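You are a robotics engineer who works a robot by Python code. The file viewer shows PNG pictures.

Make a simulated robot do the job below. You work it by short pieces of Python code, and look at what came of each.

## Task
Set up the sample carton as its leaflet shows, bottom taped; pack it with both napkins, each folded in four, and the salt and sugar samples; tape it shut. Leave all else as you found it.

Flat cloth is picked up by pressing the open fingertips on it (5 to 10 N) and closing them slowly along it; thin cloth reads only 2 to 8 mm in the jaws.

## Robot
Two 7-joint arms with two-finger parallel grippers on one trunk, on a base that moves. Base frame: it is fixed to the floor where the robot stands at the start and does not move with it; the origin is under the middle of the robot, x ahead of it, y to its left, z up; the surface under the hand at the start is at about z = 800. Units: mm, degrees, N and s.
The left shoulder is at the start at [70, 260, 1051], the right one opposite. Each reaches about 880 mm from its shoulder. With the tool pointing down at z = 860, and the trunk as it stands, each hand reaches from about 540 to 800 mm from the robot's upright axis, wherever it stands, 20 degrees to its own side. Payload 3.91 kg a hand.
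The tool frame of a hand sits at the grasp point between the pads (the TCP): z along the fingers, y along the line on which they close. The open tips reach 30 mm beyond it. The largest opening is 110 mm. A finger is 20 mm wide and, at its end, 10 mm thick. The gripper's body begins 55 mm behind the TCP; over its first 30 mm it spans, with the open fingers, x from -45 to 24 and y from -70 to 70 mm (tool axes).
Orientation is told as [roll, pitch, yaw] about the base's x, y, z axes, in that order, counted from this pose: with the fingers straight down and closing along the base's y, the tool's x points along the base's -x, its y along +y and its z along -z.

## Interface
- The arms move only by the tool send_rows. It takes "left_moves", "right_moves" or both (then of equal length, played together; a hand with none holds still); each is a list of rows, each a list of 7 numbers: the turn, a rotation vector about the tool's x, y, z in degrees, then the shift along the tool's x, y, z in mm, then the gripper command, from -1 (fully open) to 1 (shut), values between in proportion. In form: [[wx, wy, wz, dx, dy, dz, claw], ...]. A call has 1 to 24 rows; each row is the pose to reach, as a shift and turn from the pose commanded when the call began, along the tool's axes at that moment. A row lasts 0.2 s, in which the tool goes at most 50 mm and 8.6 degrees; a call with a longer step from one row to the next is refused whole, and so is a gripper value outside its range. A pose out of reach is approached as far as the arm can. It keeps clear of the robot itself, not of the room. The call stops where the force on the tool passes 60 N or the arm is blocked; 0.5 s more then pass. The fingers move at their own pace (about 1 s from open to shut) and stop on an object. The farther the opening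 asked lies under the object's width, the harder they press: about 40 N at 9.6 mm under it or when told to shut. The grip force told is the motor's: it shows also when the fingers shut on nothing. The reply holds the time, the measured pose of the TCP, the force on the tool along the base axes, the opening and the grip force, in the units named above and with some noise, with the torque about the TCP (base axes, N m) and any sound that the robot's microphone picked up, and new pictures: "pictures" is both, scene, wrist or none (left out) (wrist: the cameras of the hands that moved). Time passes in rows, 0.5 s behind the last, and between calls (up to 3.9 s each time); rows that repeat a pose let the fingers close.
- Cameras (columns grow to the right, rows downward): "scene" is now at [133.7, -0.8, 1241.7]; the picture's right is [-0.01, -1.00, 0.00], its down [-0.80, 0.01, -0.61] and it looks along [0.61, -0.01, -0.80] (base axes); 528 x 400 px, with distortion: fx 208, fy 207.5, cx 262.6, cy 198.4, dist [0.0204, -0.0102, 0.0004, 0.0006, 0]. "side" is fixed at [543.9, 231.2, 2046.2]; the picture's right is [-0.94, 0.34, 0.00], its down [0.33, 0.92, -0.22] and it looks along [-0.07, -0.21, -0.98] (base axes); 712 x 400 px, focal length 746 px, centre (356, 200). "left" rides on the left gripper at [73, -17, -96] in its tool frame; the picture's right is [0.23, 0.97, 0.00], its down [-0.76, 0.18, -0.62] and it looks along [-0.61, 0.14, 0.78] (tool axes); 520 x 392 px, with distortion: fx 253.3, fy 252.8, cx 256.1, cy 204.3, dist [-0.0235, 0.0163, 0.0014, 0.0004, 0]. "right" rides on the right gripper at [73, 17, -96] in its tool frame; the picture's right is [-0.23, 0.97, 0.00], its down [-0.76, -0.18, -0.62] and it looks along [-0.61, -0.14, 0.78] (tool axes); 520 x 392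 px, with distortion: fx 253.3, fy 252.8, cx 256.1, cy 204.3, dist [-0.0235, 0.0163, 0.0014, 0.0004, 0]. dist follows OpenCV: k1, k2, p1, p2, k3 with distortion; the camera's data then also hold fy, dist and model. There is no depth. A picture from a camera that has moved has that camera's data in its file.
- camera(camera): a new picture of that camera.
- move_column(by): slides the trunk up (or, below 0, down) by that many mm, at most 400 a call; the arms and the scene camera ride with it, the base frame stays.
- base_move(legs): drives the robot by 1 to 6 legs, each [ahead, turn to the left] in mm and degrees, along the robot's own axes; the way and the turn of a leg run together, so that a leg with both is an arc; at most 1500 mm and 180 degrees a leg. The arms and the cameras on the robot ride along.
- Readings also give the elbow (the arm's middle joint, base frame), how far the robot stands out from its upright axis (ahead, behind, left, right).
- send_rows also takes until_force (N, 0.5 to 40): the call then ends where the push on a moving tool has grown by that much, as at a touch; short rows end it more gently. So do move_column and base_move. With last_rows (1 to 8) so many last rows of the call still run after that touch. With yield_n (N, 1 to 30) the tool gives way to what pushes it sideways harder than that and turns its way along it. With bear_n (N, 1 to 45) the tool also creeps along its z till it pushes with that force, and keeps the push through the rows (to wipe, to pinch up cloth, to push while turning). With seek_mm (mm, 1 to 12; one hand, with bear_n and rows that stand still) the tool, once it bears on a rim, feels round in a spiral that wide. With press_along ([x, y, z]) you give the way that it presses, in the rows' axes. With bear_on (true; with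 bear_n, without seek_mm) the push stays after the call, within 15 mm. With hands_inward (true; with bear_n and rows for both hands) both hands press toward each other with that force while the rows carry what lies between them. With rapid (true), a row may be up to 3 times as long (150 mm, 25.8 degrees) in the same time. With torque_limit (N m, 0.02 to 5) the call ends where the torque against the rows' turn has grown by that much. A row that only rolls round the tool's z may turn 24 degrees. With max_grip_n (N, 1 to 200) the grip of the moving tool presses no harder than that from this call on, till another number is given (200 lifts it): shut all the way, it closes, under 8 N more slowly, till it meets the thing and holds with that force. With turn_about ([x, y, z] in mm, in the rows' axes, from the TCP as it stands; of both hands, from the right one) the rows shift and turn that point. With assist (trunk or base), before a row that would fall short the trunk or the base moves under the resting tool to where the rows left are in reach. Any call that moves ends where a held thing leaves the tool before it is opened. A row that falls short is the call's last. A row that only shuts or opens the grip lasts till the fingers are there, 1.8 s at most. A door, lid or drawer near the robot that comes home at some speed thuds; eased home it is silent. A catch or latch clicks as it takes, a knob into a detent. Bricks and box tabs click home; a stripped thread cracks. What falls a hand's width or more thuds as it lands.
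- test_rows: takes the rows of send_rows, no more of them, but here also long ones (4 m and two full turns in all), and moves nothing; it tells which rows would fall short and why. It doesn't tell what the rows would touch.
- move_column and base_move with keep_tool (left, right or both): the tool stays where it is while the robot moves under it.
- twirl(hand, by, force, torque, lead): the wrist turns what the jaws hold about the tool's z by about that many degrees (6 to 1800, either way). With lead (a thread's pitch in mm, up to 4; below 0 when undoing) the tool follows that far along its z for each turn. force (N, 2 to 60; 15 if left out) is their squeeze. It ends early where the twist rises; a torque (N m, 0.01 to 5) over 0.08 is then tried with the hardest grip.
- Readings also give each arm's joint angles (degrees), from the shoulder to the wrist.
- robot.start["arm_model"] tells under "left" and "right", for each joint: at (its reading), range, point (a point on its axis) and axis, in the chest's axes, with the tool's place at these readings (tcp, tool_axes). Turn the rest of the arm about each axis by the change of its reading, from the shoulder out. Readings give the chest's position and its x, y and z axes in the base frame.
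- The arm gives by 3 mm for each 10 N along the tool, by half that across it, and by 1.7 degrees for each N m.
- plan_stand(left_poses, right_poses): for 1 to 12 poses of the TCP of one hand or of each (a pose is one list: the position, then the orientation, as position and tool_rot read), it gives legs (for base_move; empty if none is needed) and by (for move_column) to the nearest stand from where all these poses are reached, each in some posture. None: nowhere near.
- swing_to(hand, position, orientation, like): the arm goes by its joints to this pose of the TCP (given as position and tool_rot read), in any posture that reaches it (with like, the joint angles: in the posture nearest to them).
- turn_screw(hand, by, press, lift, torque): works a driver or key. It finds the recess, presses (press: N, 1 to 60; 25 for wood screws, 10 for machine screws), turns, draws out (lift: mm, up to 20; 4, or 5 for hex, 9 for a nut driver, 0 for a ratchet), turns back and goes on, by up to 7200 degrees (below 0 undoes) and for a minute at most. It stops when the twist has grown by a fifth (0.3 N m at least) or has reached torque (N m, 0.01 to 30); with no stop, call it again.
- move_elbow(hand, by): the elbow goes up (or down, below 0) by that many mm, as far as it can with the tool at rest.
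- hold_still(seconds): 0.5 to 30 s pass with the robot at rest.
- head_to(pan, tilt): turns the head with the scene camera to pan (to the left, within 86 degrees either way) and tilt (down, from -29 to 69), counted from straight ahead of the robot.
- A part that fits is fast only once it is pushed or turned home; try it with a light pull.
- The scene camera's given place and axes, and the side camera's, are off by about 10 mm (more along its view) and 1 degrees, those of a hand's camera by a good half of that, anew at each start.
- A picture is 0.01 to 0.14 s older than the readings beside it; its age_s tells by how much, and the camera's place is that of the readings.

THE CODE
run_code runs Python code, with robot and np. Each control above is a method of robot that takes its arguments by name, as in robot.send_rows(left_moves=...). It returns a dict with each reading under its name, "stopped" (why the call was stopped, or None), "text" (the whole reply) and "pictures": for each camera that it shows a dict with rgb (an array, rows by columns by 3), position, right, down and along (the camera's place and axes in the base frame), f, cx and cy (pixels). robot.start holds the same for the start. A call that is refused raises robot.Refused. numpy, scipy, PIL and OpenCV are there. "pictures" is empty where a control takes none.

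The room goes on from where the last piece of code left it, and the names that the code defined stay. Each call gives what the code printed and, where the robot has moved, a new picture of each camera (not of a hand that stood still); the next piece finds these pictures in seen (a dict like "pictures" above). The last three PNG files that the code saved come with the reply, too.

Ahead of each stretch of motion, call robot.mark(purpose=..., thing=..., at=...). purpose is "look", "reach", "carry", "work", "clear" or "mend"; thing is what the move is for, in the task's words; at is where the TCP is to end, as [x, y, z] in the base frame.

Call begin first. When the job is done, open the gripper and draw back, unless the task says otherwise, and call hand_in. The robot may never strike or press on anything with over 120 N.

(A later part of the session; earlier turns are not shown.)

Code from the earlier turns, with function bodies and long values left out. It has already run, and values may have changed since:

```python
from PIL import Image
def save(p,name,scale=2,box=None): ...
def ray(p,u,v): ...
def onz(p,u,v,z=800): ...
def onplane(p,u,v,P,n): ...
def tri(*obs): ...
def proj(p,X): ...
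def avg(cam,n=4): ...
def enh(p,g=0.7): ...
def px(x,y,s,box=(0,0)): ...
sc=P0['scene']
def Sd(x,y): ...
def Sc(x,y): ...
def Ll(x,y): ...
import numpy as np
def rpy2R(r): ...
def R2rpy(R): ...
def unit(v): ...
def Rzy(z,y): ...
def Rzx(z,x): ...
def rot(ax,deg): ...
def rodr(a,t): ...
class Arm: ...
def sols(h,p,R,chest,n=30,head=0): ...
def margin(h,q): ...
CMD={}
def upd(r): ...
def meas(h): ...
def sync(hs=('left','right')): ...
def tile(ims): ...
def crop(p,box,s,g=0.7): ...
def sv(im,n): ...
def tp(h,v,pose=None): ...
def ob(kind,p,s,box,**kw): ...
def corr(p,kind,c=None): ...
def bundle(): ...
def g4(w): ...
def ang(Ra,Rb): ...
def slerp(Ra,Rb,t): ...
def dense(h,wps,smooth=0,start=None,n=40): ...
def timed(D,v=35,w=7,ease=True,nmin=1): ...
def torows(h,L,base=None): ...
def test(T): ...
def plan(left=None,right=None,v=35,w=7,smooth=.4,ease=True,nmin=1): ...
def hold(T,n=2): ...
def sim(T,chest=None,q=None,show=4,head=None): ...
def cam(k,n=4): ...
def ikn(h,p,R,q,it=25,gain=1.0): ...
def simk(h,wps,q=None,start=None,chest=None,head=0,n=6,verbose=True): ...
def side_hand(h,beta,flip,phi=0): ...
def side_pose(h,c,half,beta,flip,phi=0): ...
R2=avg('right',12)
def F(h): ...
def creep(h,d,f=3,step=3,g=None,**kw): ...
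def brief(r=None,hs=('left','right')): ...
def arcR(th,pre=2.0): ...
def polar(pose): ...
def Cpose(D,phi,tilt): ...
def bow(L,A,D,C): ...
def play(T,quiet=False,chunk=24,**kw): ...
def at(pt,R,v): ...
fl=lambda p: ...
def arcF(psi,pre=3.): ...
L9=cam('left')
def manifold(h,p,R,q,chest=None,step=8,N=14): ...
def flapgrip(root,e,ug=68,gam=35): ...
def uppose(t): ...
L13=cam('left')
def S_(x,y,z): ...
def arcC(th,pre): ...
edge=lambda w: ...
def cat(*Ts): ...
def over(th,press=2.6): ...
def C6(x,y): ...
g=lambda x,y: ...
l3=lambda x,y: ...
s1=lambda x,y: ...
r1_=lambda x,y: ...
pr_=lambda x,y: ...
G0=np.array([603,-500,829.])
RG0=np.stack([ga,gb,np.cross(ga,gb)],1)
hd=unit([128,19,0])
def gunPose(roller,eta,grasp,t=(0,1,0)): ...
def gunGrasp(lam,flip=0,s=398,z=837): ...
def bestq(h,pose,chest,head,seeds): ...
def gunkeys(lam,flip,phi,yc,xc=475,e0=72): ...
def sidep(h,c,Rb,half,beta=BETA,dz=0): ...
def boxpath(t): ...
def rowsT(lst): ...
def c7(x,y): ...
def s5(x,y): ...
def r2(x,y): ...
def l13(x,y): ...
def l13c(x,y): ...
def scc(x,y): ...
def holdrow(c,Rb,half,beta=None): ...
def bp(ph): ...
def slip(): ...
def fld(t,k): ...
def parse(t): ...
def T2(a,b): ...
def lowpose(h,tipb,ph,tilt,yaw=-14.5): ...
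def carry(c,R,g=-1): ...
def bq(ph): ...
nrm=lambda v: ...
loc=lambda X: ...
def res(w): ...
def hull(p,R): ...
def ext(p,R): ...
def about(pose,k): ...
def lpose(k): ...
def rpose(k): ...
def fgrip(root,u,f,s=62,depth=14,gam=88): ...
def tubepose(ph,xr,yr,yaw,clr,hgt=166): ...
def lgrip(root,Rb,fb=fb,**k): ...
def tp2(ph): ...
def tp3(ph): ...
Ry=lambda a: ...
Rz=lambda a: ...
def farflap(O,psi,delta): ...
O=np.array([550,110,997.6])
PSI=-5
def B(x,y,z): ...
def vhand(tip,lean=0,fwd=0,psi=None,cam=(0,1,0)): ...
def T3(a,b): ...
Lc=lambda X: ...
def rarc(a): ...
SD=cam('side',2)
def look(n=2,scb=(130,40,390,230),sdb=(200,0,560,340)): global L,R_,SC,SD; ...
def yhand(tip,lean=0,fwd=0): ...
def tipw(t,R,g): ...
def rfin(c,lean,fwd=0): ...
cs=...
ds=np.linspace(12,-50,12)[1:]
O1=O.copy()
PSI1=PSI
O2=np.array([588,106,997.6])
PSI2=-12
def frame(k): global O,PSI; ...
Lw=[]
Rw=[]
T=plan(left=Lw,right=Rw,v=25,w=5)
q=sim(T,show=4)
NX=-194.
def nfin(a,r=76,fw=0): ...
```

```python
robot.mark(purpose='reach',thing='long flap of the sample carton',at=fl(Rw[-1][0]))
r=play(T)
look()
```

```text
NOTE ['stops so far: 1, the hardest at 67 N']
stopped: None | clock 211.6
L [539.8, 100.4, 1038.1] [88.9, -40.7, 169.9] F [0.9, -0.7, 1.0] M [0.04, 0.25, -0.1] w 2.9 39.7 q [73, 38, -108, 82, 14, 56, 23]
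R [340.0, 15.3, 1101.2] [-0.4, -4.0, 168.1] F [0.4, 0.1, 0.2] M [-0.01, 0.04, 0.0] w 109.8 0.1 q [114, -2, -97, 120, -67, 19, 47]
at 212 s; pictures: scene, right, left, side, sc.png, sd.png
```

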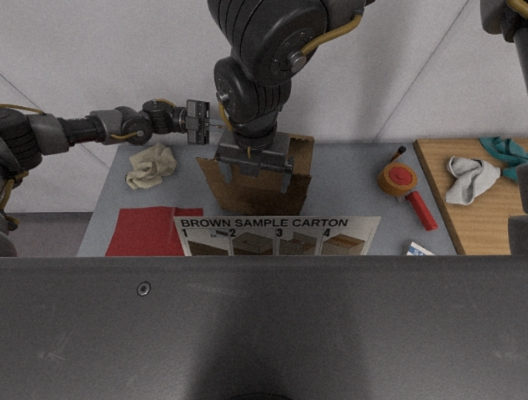

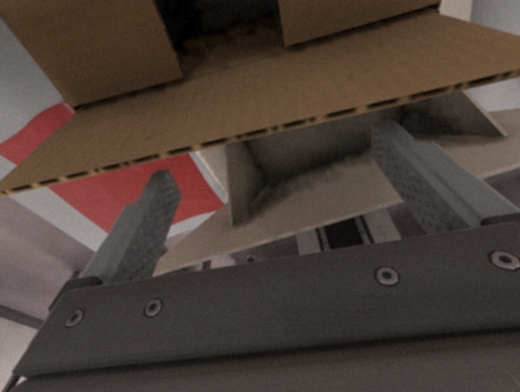

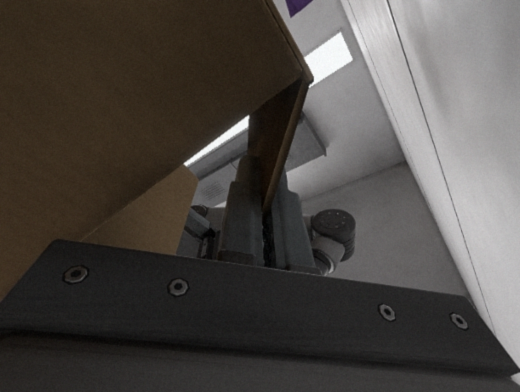

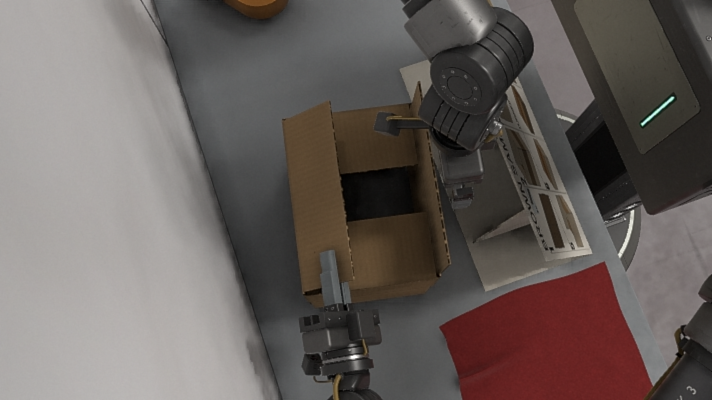

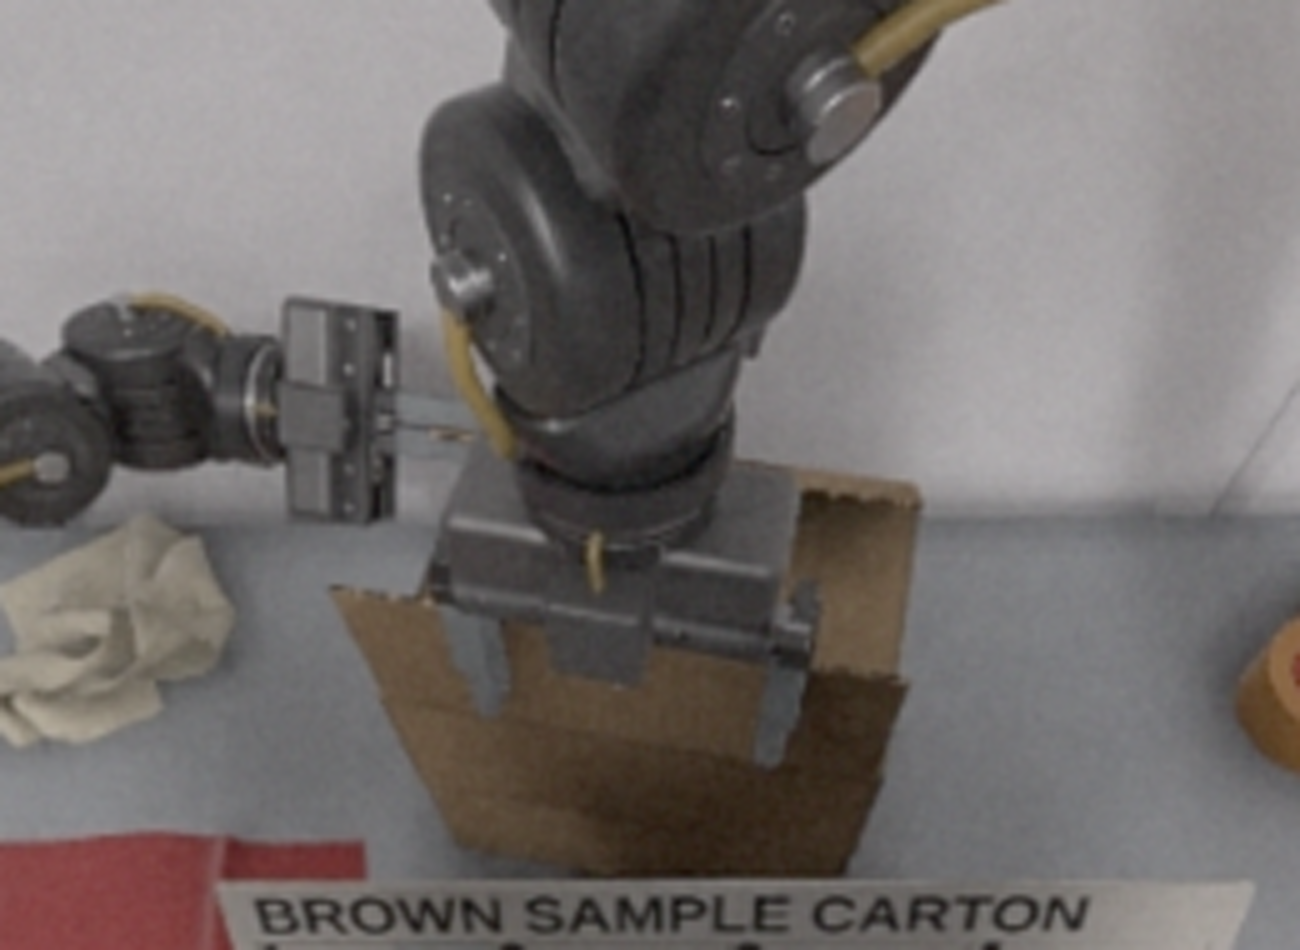

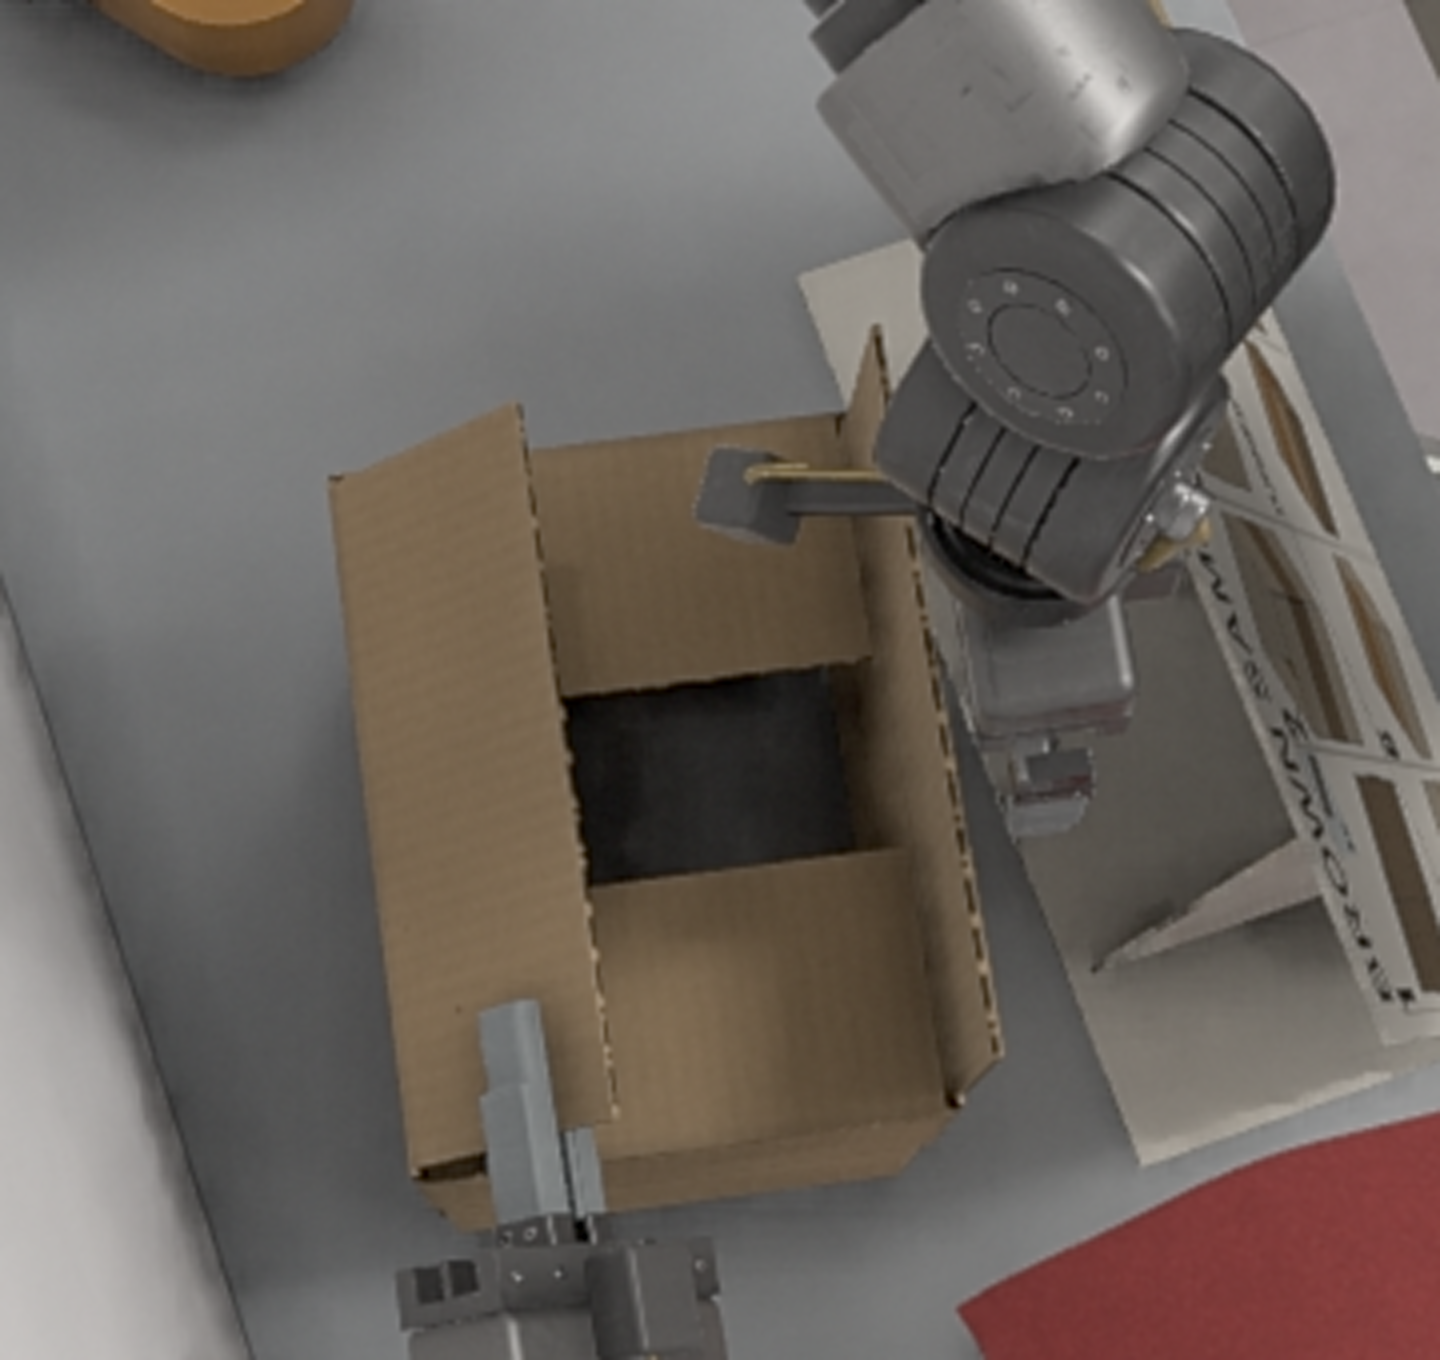

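```python
for n,q in[('near L',(950,1105)),('near R',(840,414)),('far R',(331,476)),('far L',(414,1176))]: print(n,Lc(onz(SD,*px(*q,4,(200,0)),999)))
def nfin(a,r=72,fw=0): R=yhand([0,0,0],0,fw)[1]; return B(NX+r*np.sin(np.radians(a)),-140,2+r*np.cos(np.radians(a)))-R@[10,0,30],R,-1
As=[-12,-4,5,15,25,35,45,55,64,72,79,84,87,89]
T={'right':[nfin(a,fw=-4*max(0,1-i/5)) for i,a in enumerate(As)]}
robot.mark(purpose='work',thing='long flap of the sample carton',at=fl(T['right'][-1][0]))
r=play(T); brief(None,('left',))
print('tips',Lc(tp('right',[0,55,30])),Lc(tp('right',[0,-55,30])))
look()
```

```text
near L [-190.3    3.6    1.4]
near R [-190.5 -256.     1.4]
far R [  -0.4 -258.     1.4]
far L [-0.2  2.8  1.4]
NOTE ['stops so far: 1, the hardest at 67 N']
stopped: None | clock 214.7
R [430.3, -3.2, 1032.1] [-0.1, 0.1, 168.1] F [-0.7, 2.3, 4.7] M [-0.07, 0.01, 0.05] w 109.6 0.0 q [107, -1, -109, 107, -66, 11, 29]
L [540.0, 100.7, 1037.8] [88.9, -40.7, 170.3] F [3.0, -1.1, -0.8] M [0.07, 0.2, 0.04] w 2.7 40.2 q [73, 38, -108, 83, 14, 55, 23]
tips [-131.4 -194.5    4.4] [-131.6  -84.5    4.6]
at 215 s; pictures: scene, right, side, sc.png, sd.png
```

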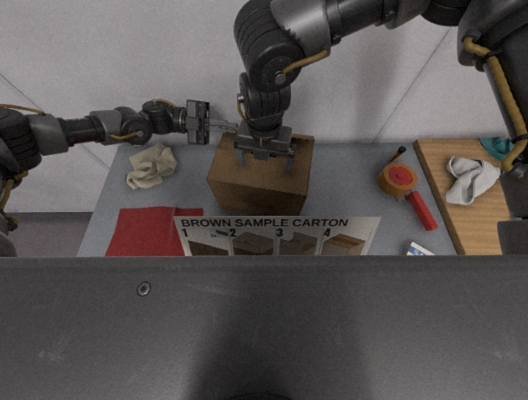

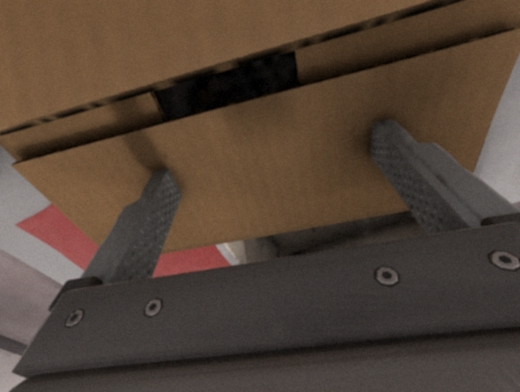

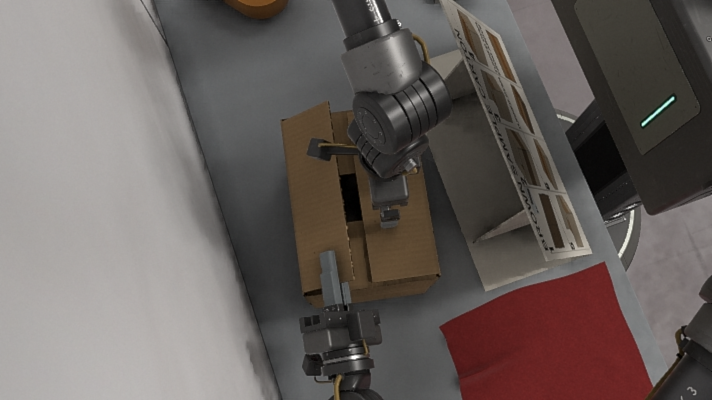

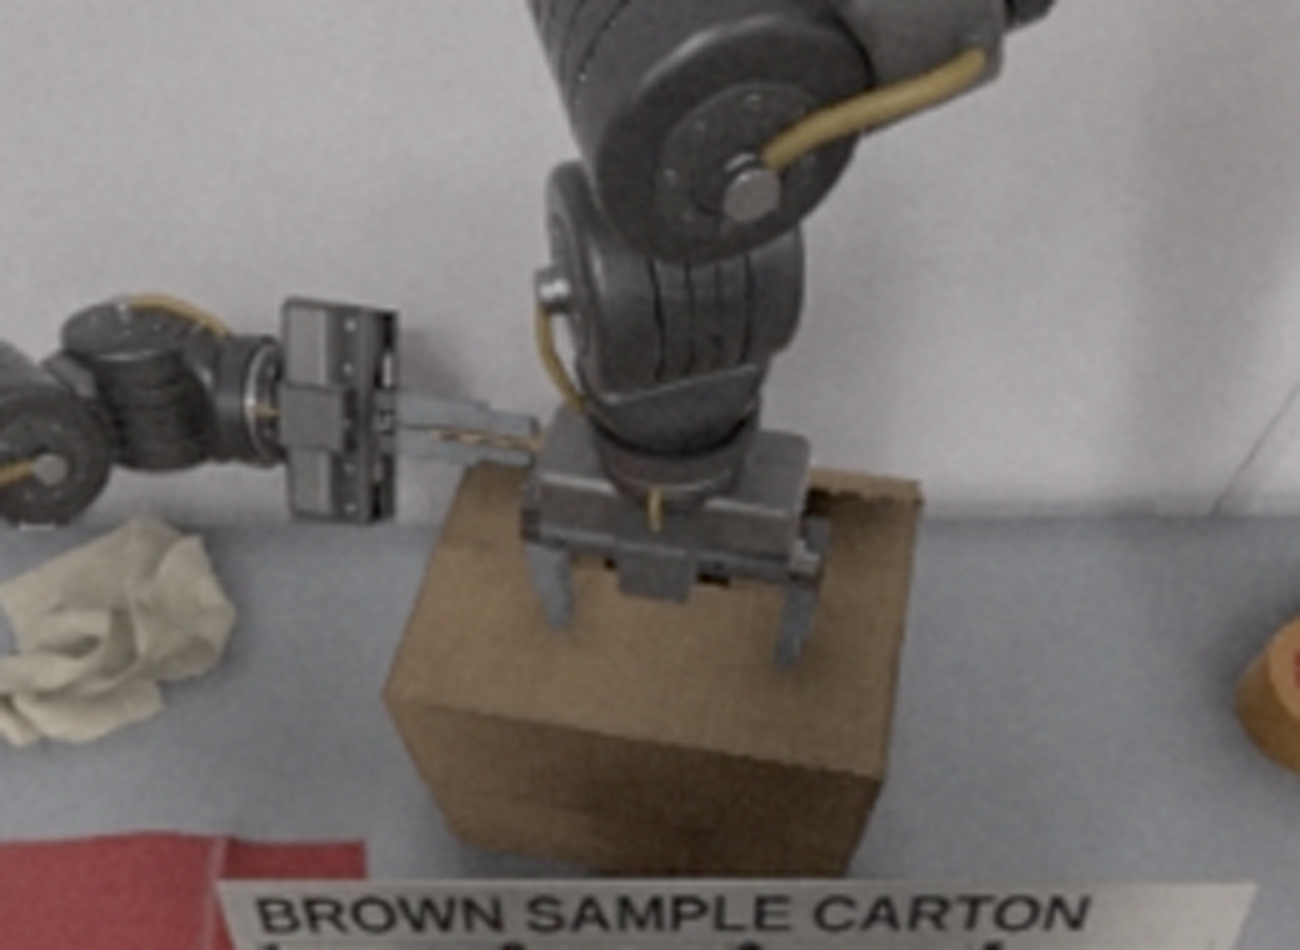

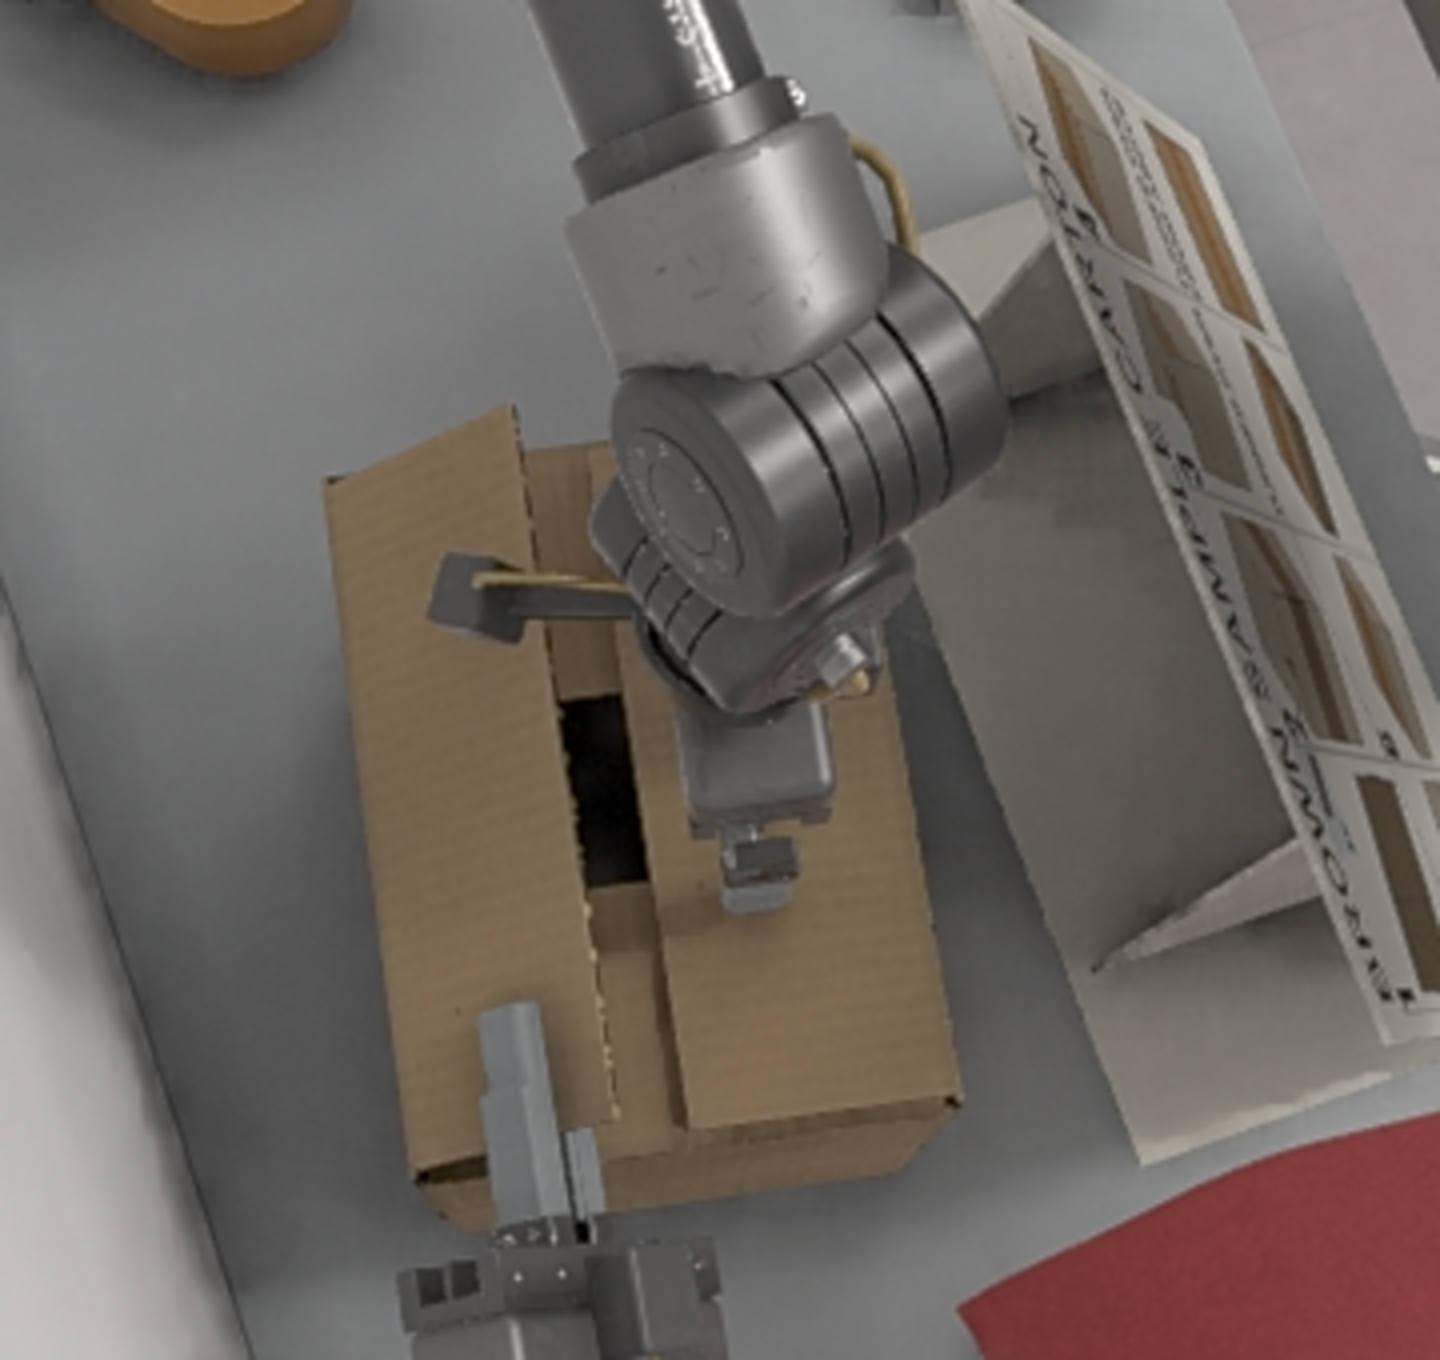

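```python
def lhold(Q,th,gam,w):
    R=Rz(PSI)@rot([0,1,0],th)@rot([1,0,0],gam)@Rzx([0,-1,0],[0,0,-1]); return B(*Q)-R@[10,w/2,30],R,g4(w)
pc,Rc_=CMD['left']; print('Q now',Lc(pc+Rc_@[10,1.5,30]),'y_t',(Rz(PSI).T@Rc_[:,1]).round(2))
def Qf(d,r,y): a=np.radians(d); return (-r*np.sin(a)+1.5*np.cos(a),y,1.5+r*np.cos(a)+1.5*np.sin(a))
steps=[(Qf(45,51,-48),-45,-1,3),(Qf(38,51,-48),-38,0,16),(Qf(33,52,-46),-32,1,22),(Qf(28,53,-42),-25,3,32),(Qf(25,54,-36),-18,6,48),(Qf(25,54,-31),-11,9,70),(Qf(28,54,-28),-5,12,90),(Qf(35,53,-28),0,14,100)]
steps+=[(Qf(d,r,-28),0,15,100) for d,r in[(45,51),(56,49),(67,47),(77,46),(84,45.5),(88,45),(90,45)]]
rows=[lhold(*s) for s in steps]; rows[0]=(rows[0][0],rows[0][1],1)
for s,w in zip(steps,rows): print(np.round(s[0]),'near low',Lc(w[0]+w[1]@[10,-s[3]/2-20,5]),'near top',Lc(w[0]+w[1]@[-10,-s[3]/2,30]))
T={'left':rows}; q=sim(T,show=0); print(test(T))
```

```text
Q now [-36.5 -47.6  34.8] y_t [0.6 0.  0.8]
[-35. -48.  39.] near low [-51.  -23.   22.1] near top [-51.3 -47.7  50.6]
[-30. -48.  43.] near low [-58.6 -23.   20.4] near top [-55.1 -48.   48.5]
[-27. -46.  46.] near low [-62.9 -21.   24. ] near top [-56.3 -46.3  51.2]
[-24. -42.  49.] near low [-71.2 -17.   28.2] near top [-61.  -43.   53.6]
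[-21. -36.  51.] near low [-86.9 -11.1  32.5] near top [-73.3 -38.1  55.2]
[-21. -31.  51.] near low [-110.6   -6.3   37.7] near top [-93.9 -34.1  57.1]
[-24. -28.  50.] near low [-134.1   -3.5   45.5] near top [-115.4  -32.2   61.5]
[-29. -28.  46.] near low [-149.2   -3.7   51.8] near top [-129.2  -32.8   65.2]
[-35. -28.  39.] near low [-155.    -3.9   45.1] near top [-135.   -33.2   57.9]
[-40. -28.  30.] near low [-159.8   -3.9   36.6] near top [-139.8  -33.2   49.5]
[-43. -28.  21.] near low [-162.7   -3.9   27.7] near top [-142.7  -33.2   40.6]
[-44. -28.  13.] near low [-164.5   -3.9   19.8] near top [-144.5  -33.2   32.6]
[-45. -28.   8.] near low [-165.1   -3.9   14.2] near top [-145.1  -33.2   27.1]
[-45. -28.   5.] near low [-164.9   -3.9   11. ] near top [-144.9  -33.2   23.9]
[-45. -28.   3.] near low [-165.    -3.9    9.5] near top [-145.   -33.2   22.3]
left worst 0.1
TEST 15 rows: every row is in reach
{'stopped': None, 'text': 'every row is in reach', 'every row is in reach': '', 'pictures': {}}
at 215 s; pictures: scene, side
```

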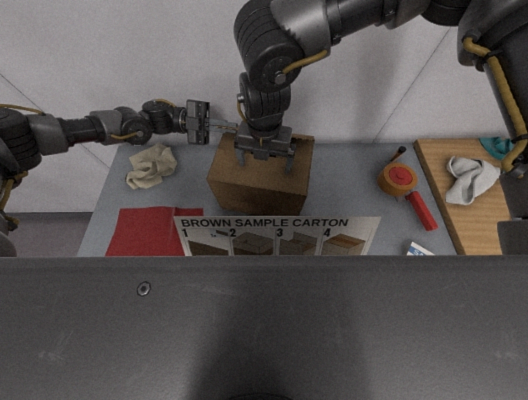

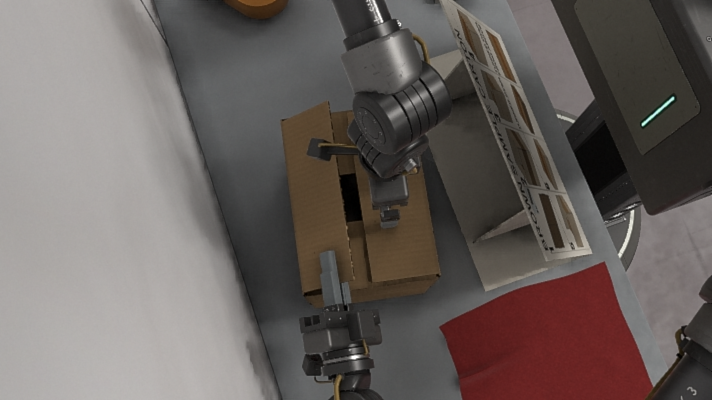

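```python
A=np.array([[*s[0],s[1],s[2],s[3]] for s in steps]); idx=np.r_[np.linspace(1,7,11),np.arange(8,15)]
A2=np.array([[np.interp(i,np.arange(15),A[:,k]) for k in range(6)] for i in idx])
T={'left':[rows[0]]+[lhold(a[:3],*a[3:]) for a in A2]}
robot.mark(purpose='work',thing='long flap of the sample carton',at=fl(T['left'][-1][0]))
r=play(T); brief(None,('right',))
print('Q',Lc(tp('left',[10,50,30])),Lc(tp('left',[10,-50,30])))
look()
```

```text
NOTE ['stops so far: 1, the hardest at 67 N']
stopped: None | clock 219.0
L [493.7, 127.0, 1020.2] [2.7, -76.2, -105.2] F [-1.1, 0.6, 8.0] M [-0.23, -0.25, -0.22] w 99.8 0.1 q [79, 45, -109, 95, -7, 47, 58]
R [430.3, -4.3, 1032.2] [-0.1, 0.4, 168.0] F [2.3, 0.3, 4.0] M [-0.07, -0.09, 0.05] w 109.6 0.0 q [108, -1, -109, 107, -66, 11, 29]
Q [-46.7 -26.3   6.3] [-146.7  -25.3    5.2]
at 219 s; pictures: scene, left, side, sc.png, sd.png
```

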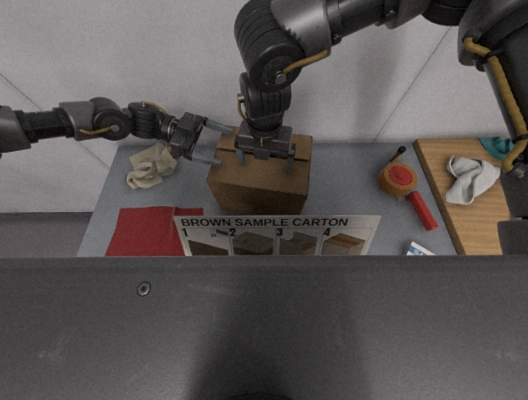

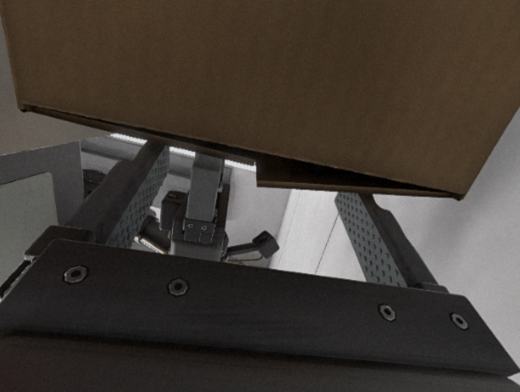

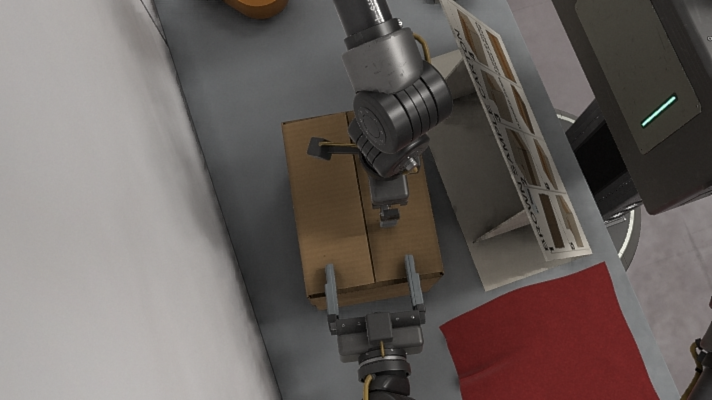

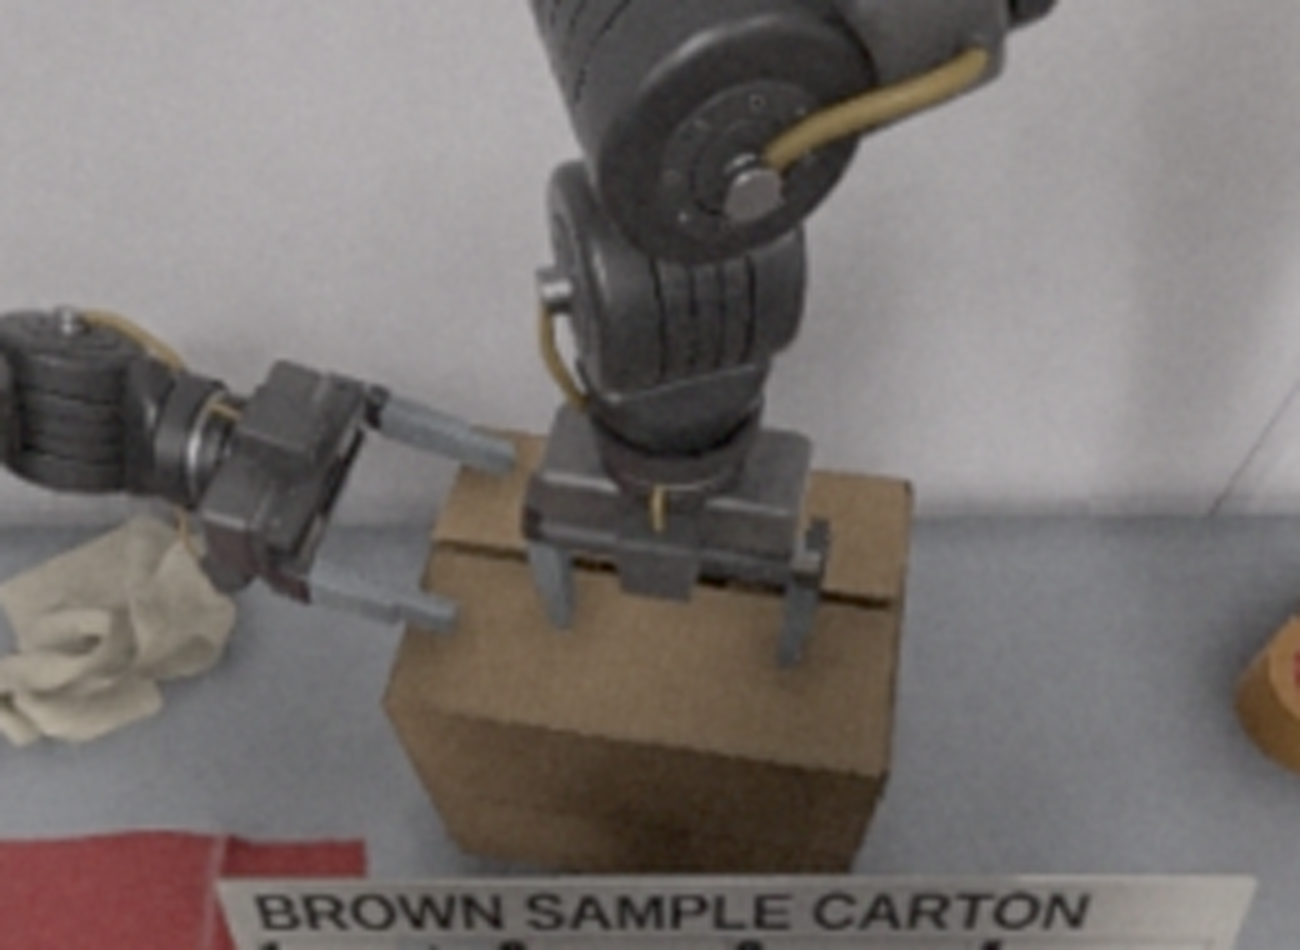

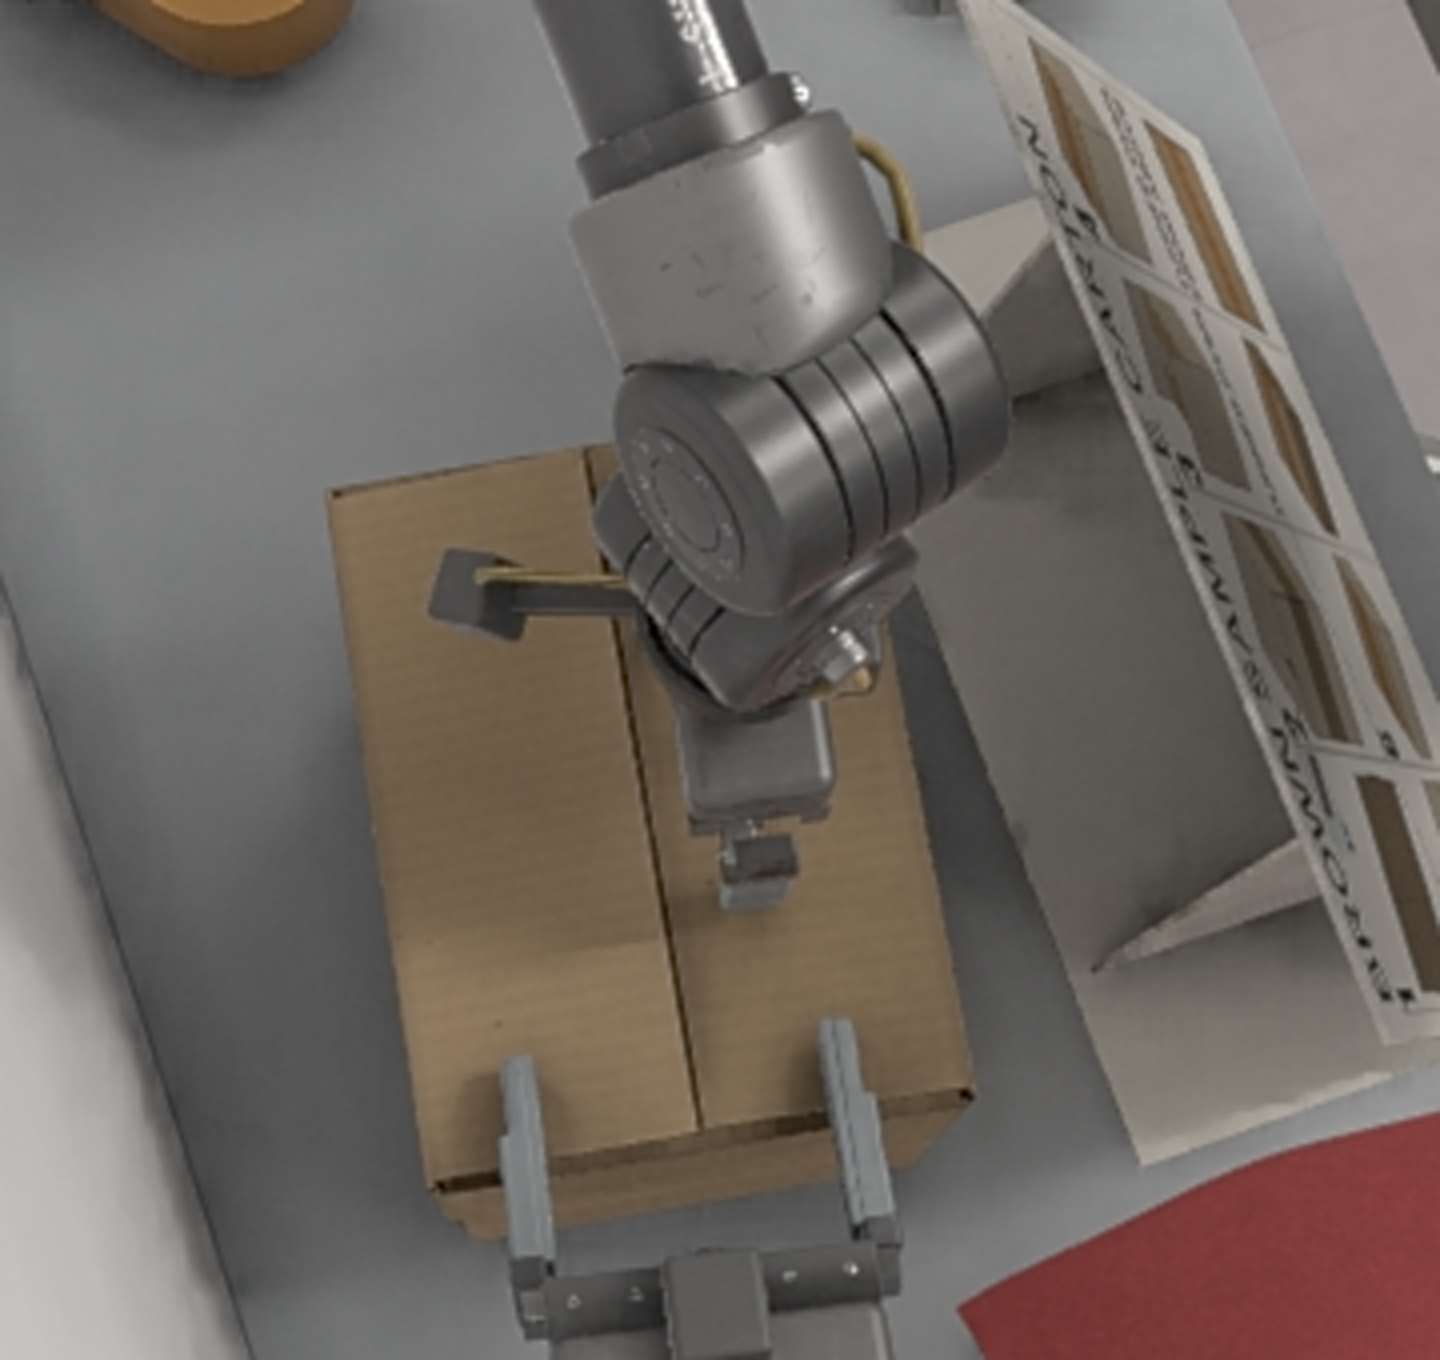

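```python
import os,glob,time
for f in sorted(glob.glob('*.png'),key=os.path.getmtime): print(f,Image.open(f).size,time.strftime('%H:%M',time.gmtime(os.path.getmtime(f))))
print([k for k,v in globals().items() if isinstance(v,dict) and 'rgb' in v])
print(G0,RG0.round(3).tolist(),hd,os.getcwd())
```

```text
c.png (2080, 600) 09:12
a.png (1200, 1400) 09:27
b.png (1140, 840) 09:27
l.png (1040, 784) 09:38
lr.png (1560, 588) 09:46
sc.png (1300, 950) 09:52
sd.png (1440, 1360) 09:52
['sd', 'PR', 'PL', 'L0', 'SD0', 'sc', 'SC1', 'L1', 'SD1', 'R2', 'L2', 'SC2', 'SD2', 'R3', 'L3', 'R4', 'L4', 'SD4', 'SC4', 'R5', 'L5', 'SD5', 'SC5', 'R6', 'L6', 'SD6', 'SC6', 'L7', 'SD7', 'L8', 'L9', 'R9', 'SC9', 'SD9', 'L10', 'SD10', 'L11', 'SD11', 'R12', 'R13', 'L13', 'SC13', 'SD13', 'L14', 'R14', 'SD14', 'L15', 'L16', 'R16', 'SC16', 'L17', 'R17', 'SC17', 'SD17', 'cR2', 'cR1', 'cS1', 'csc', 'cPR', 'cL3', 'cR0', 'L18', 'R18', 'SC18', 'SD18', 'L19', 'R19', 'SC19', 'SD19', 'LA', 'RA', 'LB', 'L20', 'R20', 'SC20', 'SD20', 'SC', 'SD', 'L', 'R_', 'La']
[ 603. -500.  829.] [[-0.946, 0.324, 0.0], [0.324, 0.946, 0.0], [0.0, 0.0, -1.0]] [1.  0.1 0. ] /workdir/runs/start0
at 219 s; pictures: none, as the robot has not moved
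```

```python
names=[k for k,v in globals().items() if isinstance(v,dict) and 'rgb' in v]
G=np.array([[603,-500,829],[490,-461,829],[310,-516,830]],float)
for k in names:
    p=globals()[k]
    try:
        d=(G[1]-np.array(p['position']))@np.array(p['along']); uv=proj(p,G); H,W=np.asarray(p['rgb']).shape[:2]
        if d>0 and 0<uv[1,0]<W and 0<uv[1,1]<H: print(k,round(d),np.round(p['position']),uv.round().tolist())
    except Exception as e: print(k,e)
```

```text
PR 668 [ 100.  -71. 1246.] [[216.0, 135.0], [233.0, 152.0], [291.0, 164.0]]
sc 547 [ 134.   -1. 1242.] [[431.0, 155.0], [438.0, 184.0], [509.0, 249.0]]
SC1 727 [ 119.    0. 1457.] [[398.0, 156.0], [396.0, 182.0], [430.0, 232.0]]
R2 399 [ 503. -231. 1166.] [[382.0, 228.0], [305.0, 224.0], [214.0, 272.0]]
L2 842 [ 499.  352. 1096.] [[258.0, 246.0], [226.0, 239.0], [174.0, 239.0]]
SC2 727 [ 119.   -0. 1457.] [[398.0, 156.0], [396.0, 182.0], [430.0, 232.0]]
L3 547 [553. 266. 902.] [[500.0, 42.0], [455.0, 101.0], [413.0, 166.0]]
L4 541 [553. 271. 882.] [[513.0, 48.0], [466.0, 107.0], [422.0, 172.0]]
SC4 729 [ 113.   -3. 1461.] [[398.0, 153.0], [396.0, 179.0], [431.0, 229.0]]
L5 542 [553. 274. 884.] [[514.0, 50.0], [468.0, 108.0], [423.0, 173.0]]
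SC5 729 [ 112.   -4. 1461.] [[398.0, 153.0], [396.0, 179.0], [431.0, 229.0]]
L6 543 [553. 277. 885.] [[518.0, 52.0], [471.0, 110.0], [426.0, 175.0]]
SC6 732 [ 112.   -4. 1464.] [[397.0, 154.0], [395.0, 180.0], [430.0, 229.0]]
L7 471 [338.  46. 934.] [[324.0, 352.0], [277.0, 343.0], [179.0, 341.0]]
L8 454 [366.  46. 913.] [[313.0, 363.0], [262.0, 354.0], [161.0, 352.0]]
L9 495 [ 479.   46. 1003.] [[260.0, 310.0], [208.0, 297.0], [118.0, 296.0]]
SC9 730 [ 111.   -3. 1461.] [[398.0, 153.0], [396.0, 179.0], [431.0, 229.0]]
L10 476 [334.  40. 967.] [[326.0, 351.0], [279.0, 340.0], [182.0, 338.0]]
L11 523 [ 334.   49. 1027.] [[321.0, 322.0], [278.0, 309.0], [189.0, 308.0]]
L13 690 [ 352.   85. 1245.] [[310.0, 180.0], [277.0, 165.0], [209.0, 163.0]]
SC13 723 [ 114.   -3. 1455.] [[399.0, 152.0], [397.0, 179.0], [432.0, 228.0]]
L14 468 [398.  21. 988.] [[299.0, 332.0], [249.0, 320.0], [151.0, 320.0]]
L15 427 [326.  12. 938.] [[341.0, 378.0], [290.0, 367.0], [182.0, 365.0]]
L16 413 [329.  10. 920.] [[338.0, 391.0], [285.0, 381.0], [173.0, 379.0]]
SC16 727 [ 111.   -2. 1457.] [[398.0, 153.0], [396.0, 179.0], [432.0, 228.0]]
L17 923 [ 493.  450. 1122.] [[211.0, 163.0], [190.0, 185.0], [165.0, 225.0]]
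SC17 728 [ 114.   -3. 1459.] [[398.0, 153.0], [396.0, 179.0], [431.0, 229.0]]
cR2 393 [ 496. -234. 1162.] [[391.0, 222.0], [312.0, 220.0], [220.0, 269.0]]
cR1 564 [ 291. -130. 1334.] [[144.0, 198.0], [134.0, 156.0], [55.0, 79.0]]
cS1 729 [ 114.   -3. 1461.] [[398.0, 153.0], [396.0, 180.0], [431.0, 229.0]]
csc 550 [ 128.   -3. 1245.] [[431.0, 152.0], [438.0, 181.0], [509.0, 244.0]]
cPR 675 [  94.  -67. 1249.] [[216.0, 135.0], [234.0, 152.0], [291.0, 163.0]]
cL3 548 [553. 267. 899.] [[498.0, 42.0], [454.0, 100.0], [413.0, 166.0]]
cR0 386 [ 290. -130. 1104.] [[102.0, 276.0], [79.0, 229.0], [-78.0, 128.0]]
L18 749 [ 454.  291. 1002.] [[237.0, 148.0], [206.0, 166.0], [160.0, 202.0]]
SC18 727 [ 114.   -3. 1459.] [[398.0, 153.0], [396.0, 179.0], [431.0, 229.0]]
L19 771 [504. 351. 899.] [[216.0, 96.0], [209.0, 133.0], [202.0, 186.0]]
SC19 728 [ 113.   -3. 1459.] [[398.0, 153.0], [396.0, 179.0], [431.0, 229.0]]
LA 712 [468. 284. 879.] [[219.0, 100.0], [212.0, 138.0], [204.0, 196.0]]
LB 713 [488. 284. 903.] [[210.0, 105.0], [202.0, 144.0], [196.0, 201.0]]
L20 699 [511. 277. 986.] [[271.0, 91.0], [234.0, 105.0], [183.0, 134.0]]
SC20 728 [ 114.   -3. 1459.] [[398.0, 153.0], [396.0, 179.0], [431.0, 229.0]]
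SC 729 [ 112.   -2. 1459.] [[398.0, 153.0], [396.0, 179.0], [431.0, 228.0]]
L 580 [498. 237. 972.] [[356.0, 48.0], [311.0, 34.0], [241.0, 25.0]]
La 728 [484. 291. 964.] [[237.0, 114.0], [209.0, 138.0], [170.0, 182.0]]
at 219 s; pictures: none, as the robot has not moved
```

```python
sv(crop(R2,(195,180,415,300),7,.65),'a.png')
sv(tile([crop(L9,(100,260,280,340),5,.55),crop(L13,(195,130,330,210),5,.55)]),'b.png')
sv(tile([crop(avg('scene',8),(365,135,450,245),8,.7),crop(sc,(410,135,528,262),7,.7)]),'c.png')
```

```text
at 219 s; pictures: a.png, b.png, c.png
```

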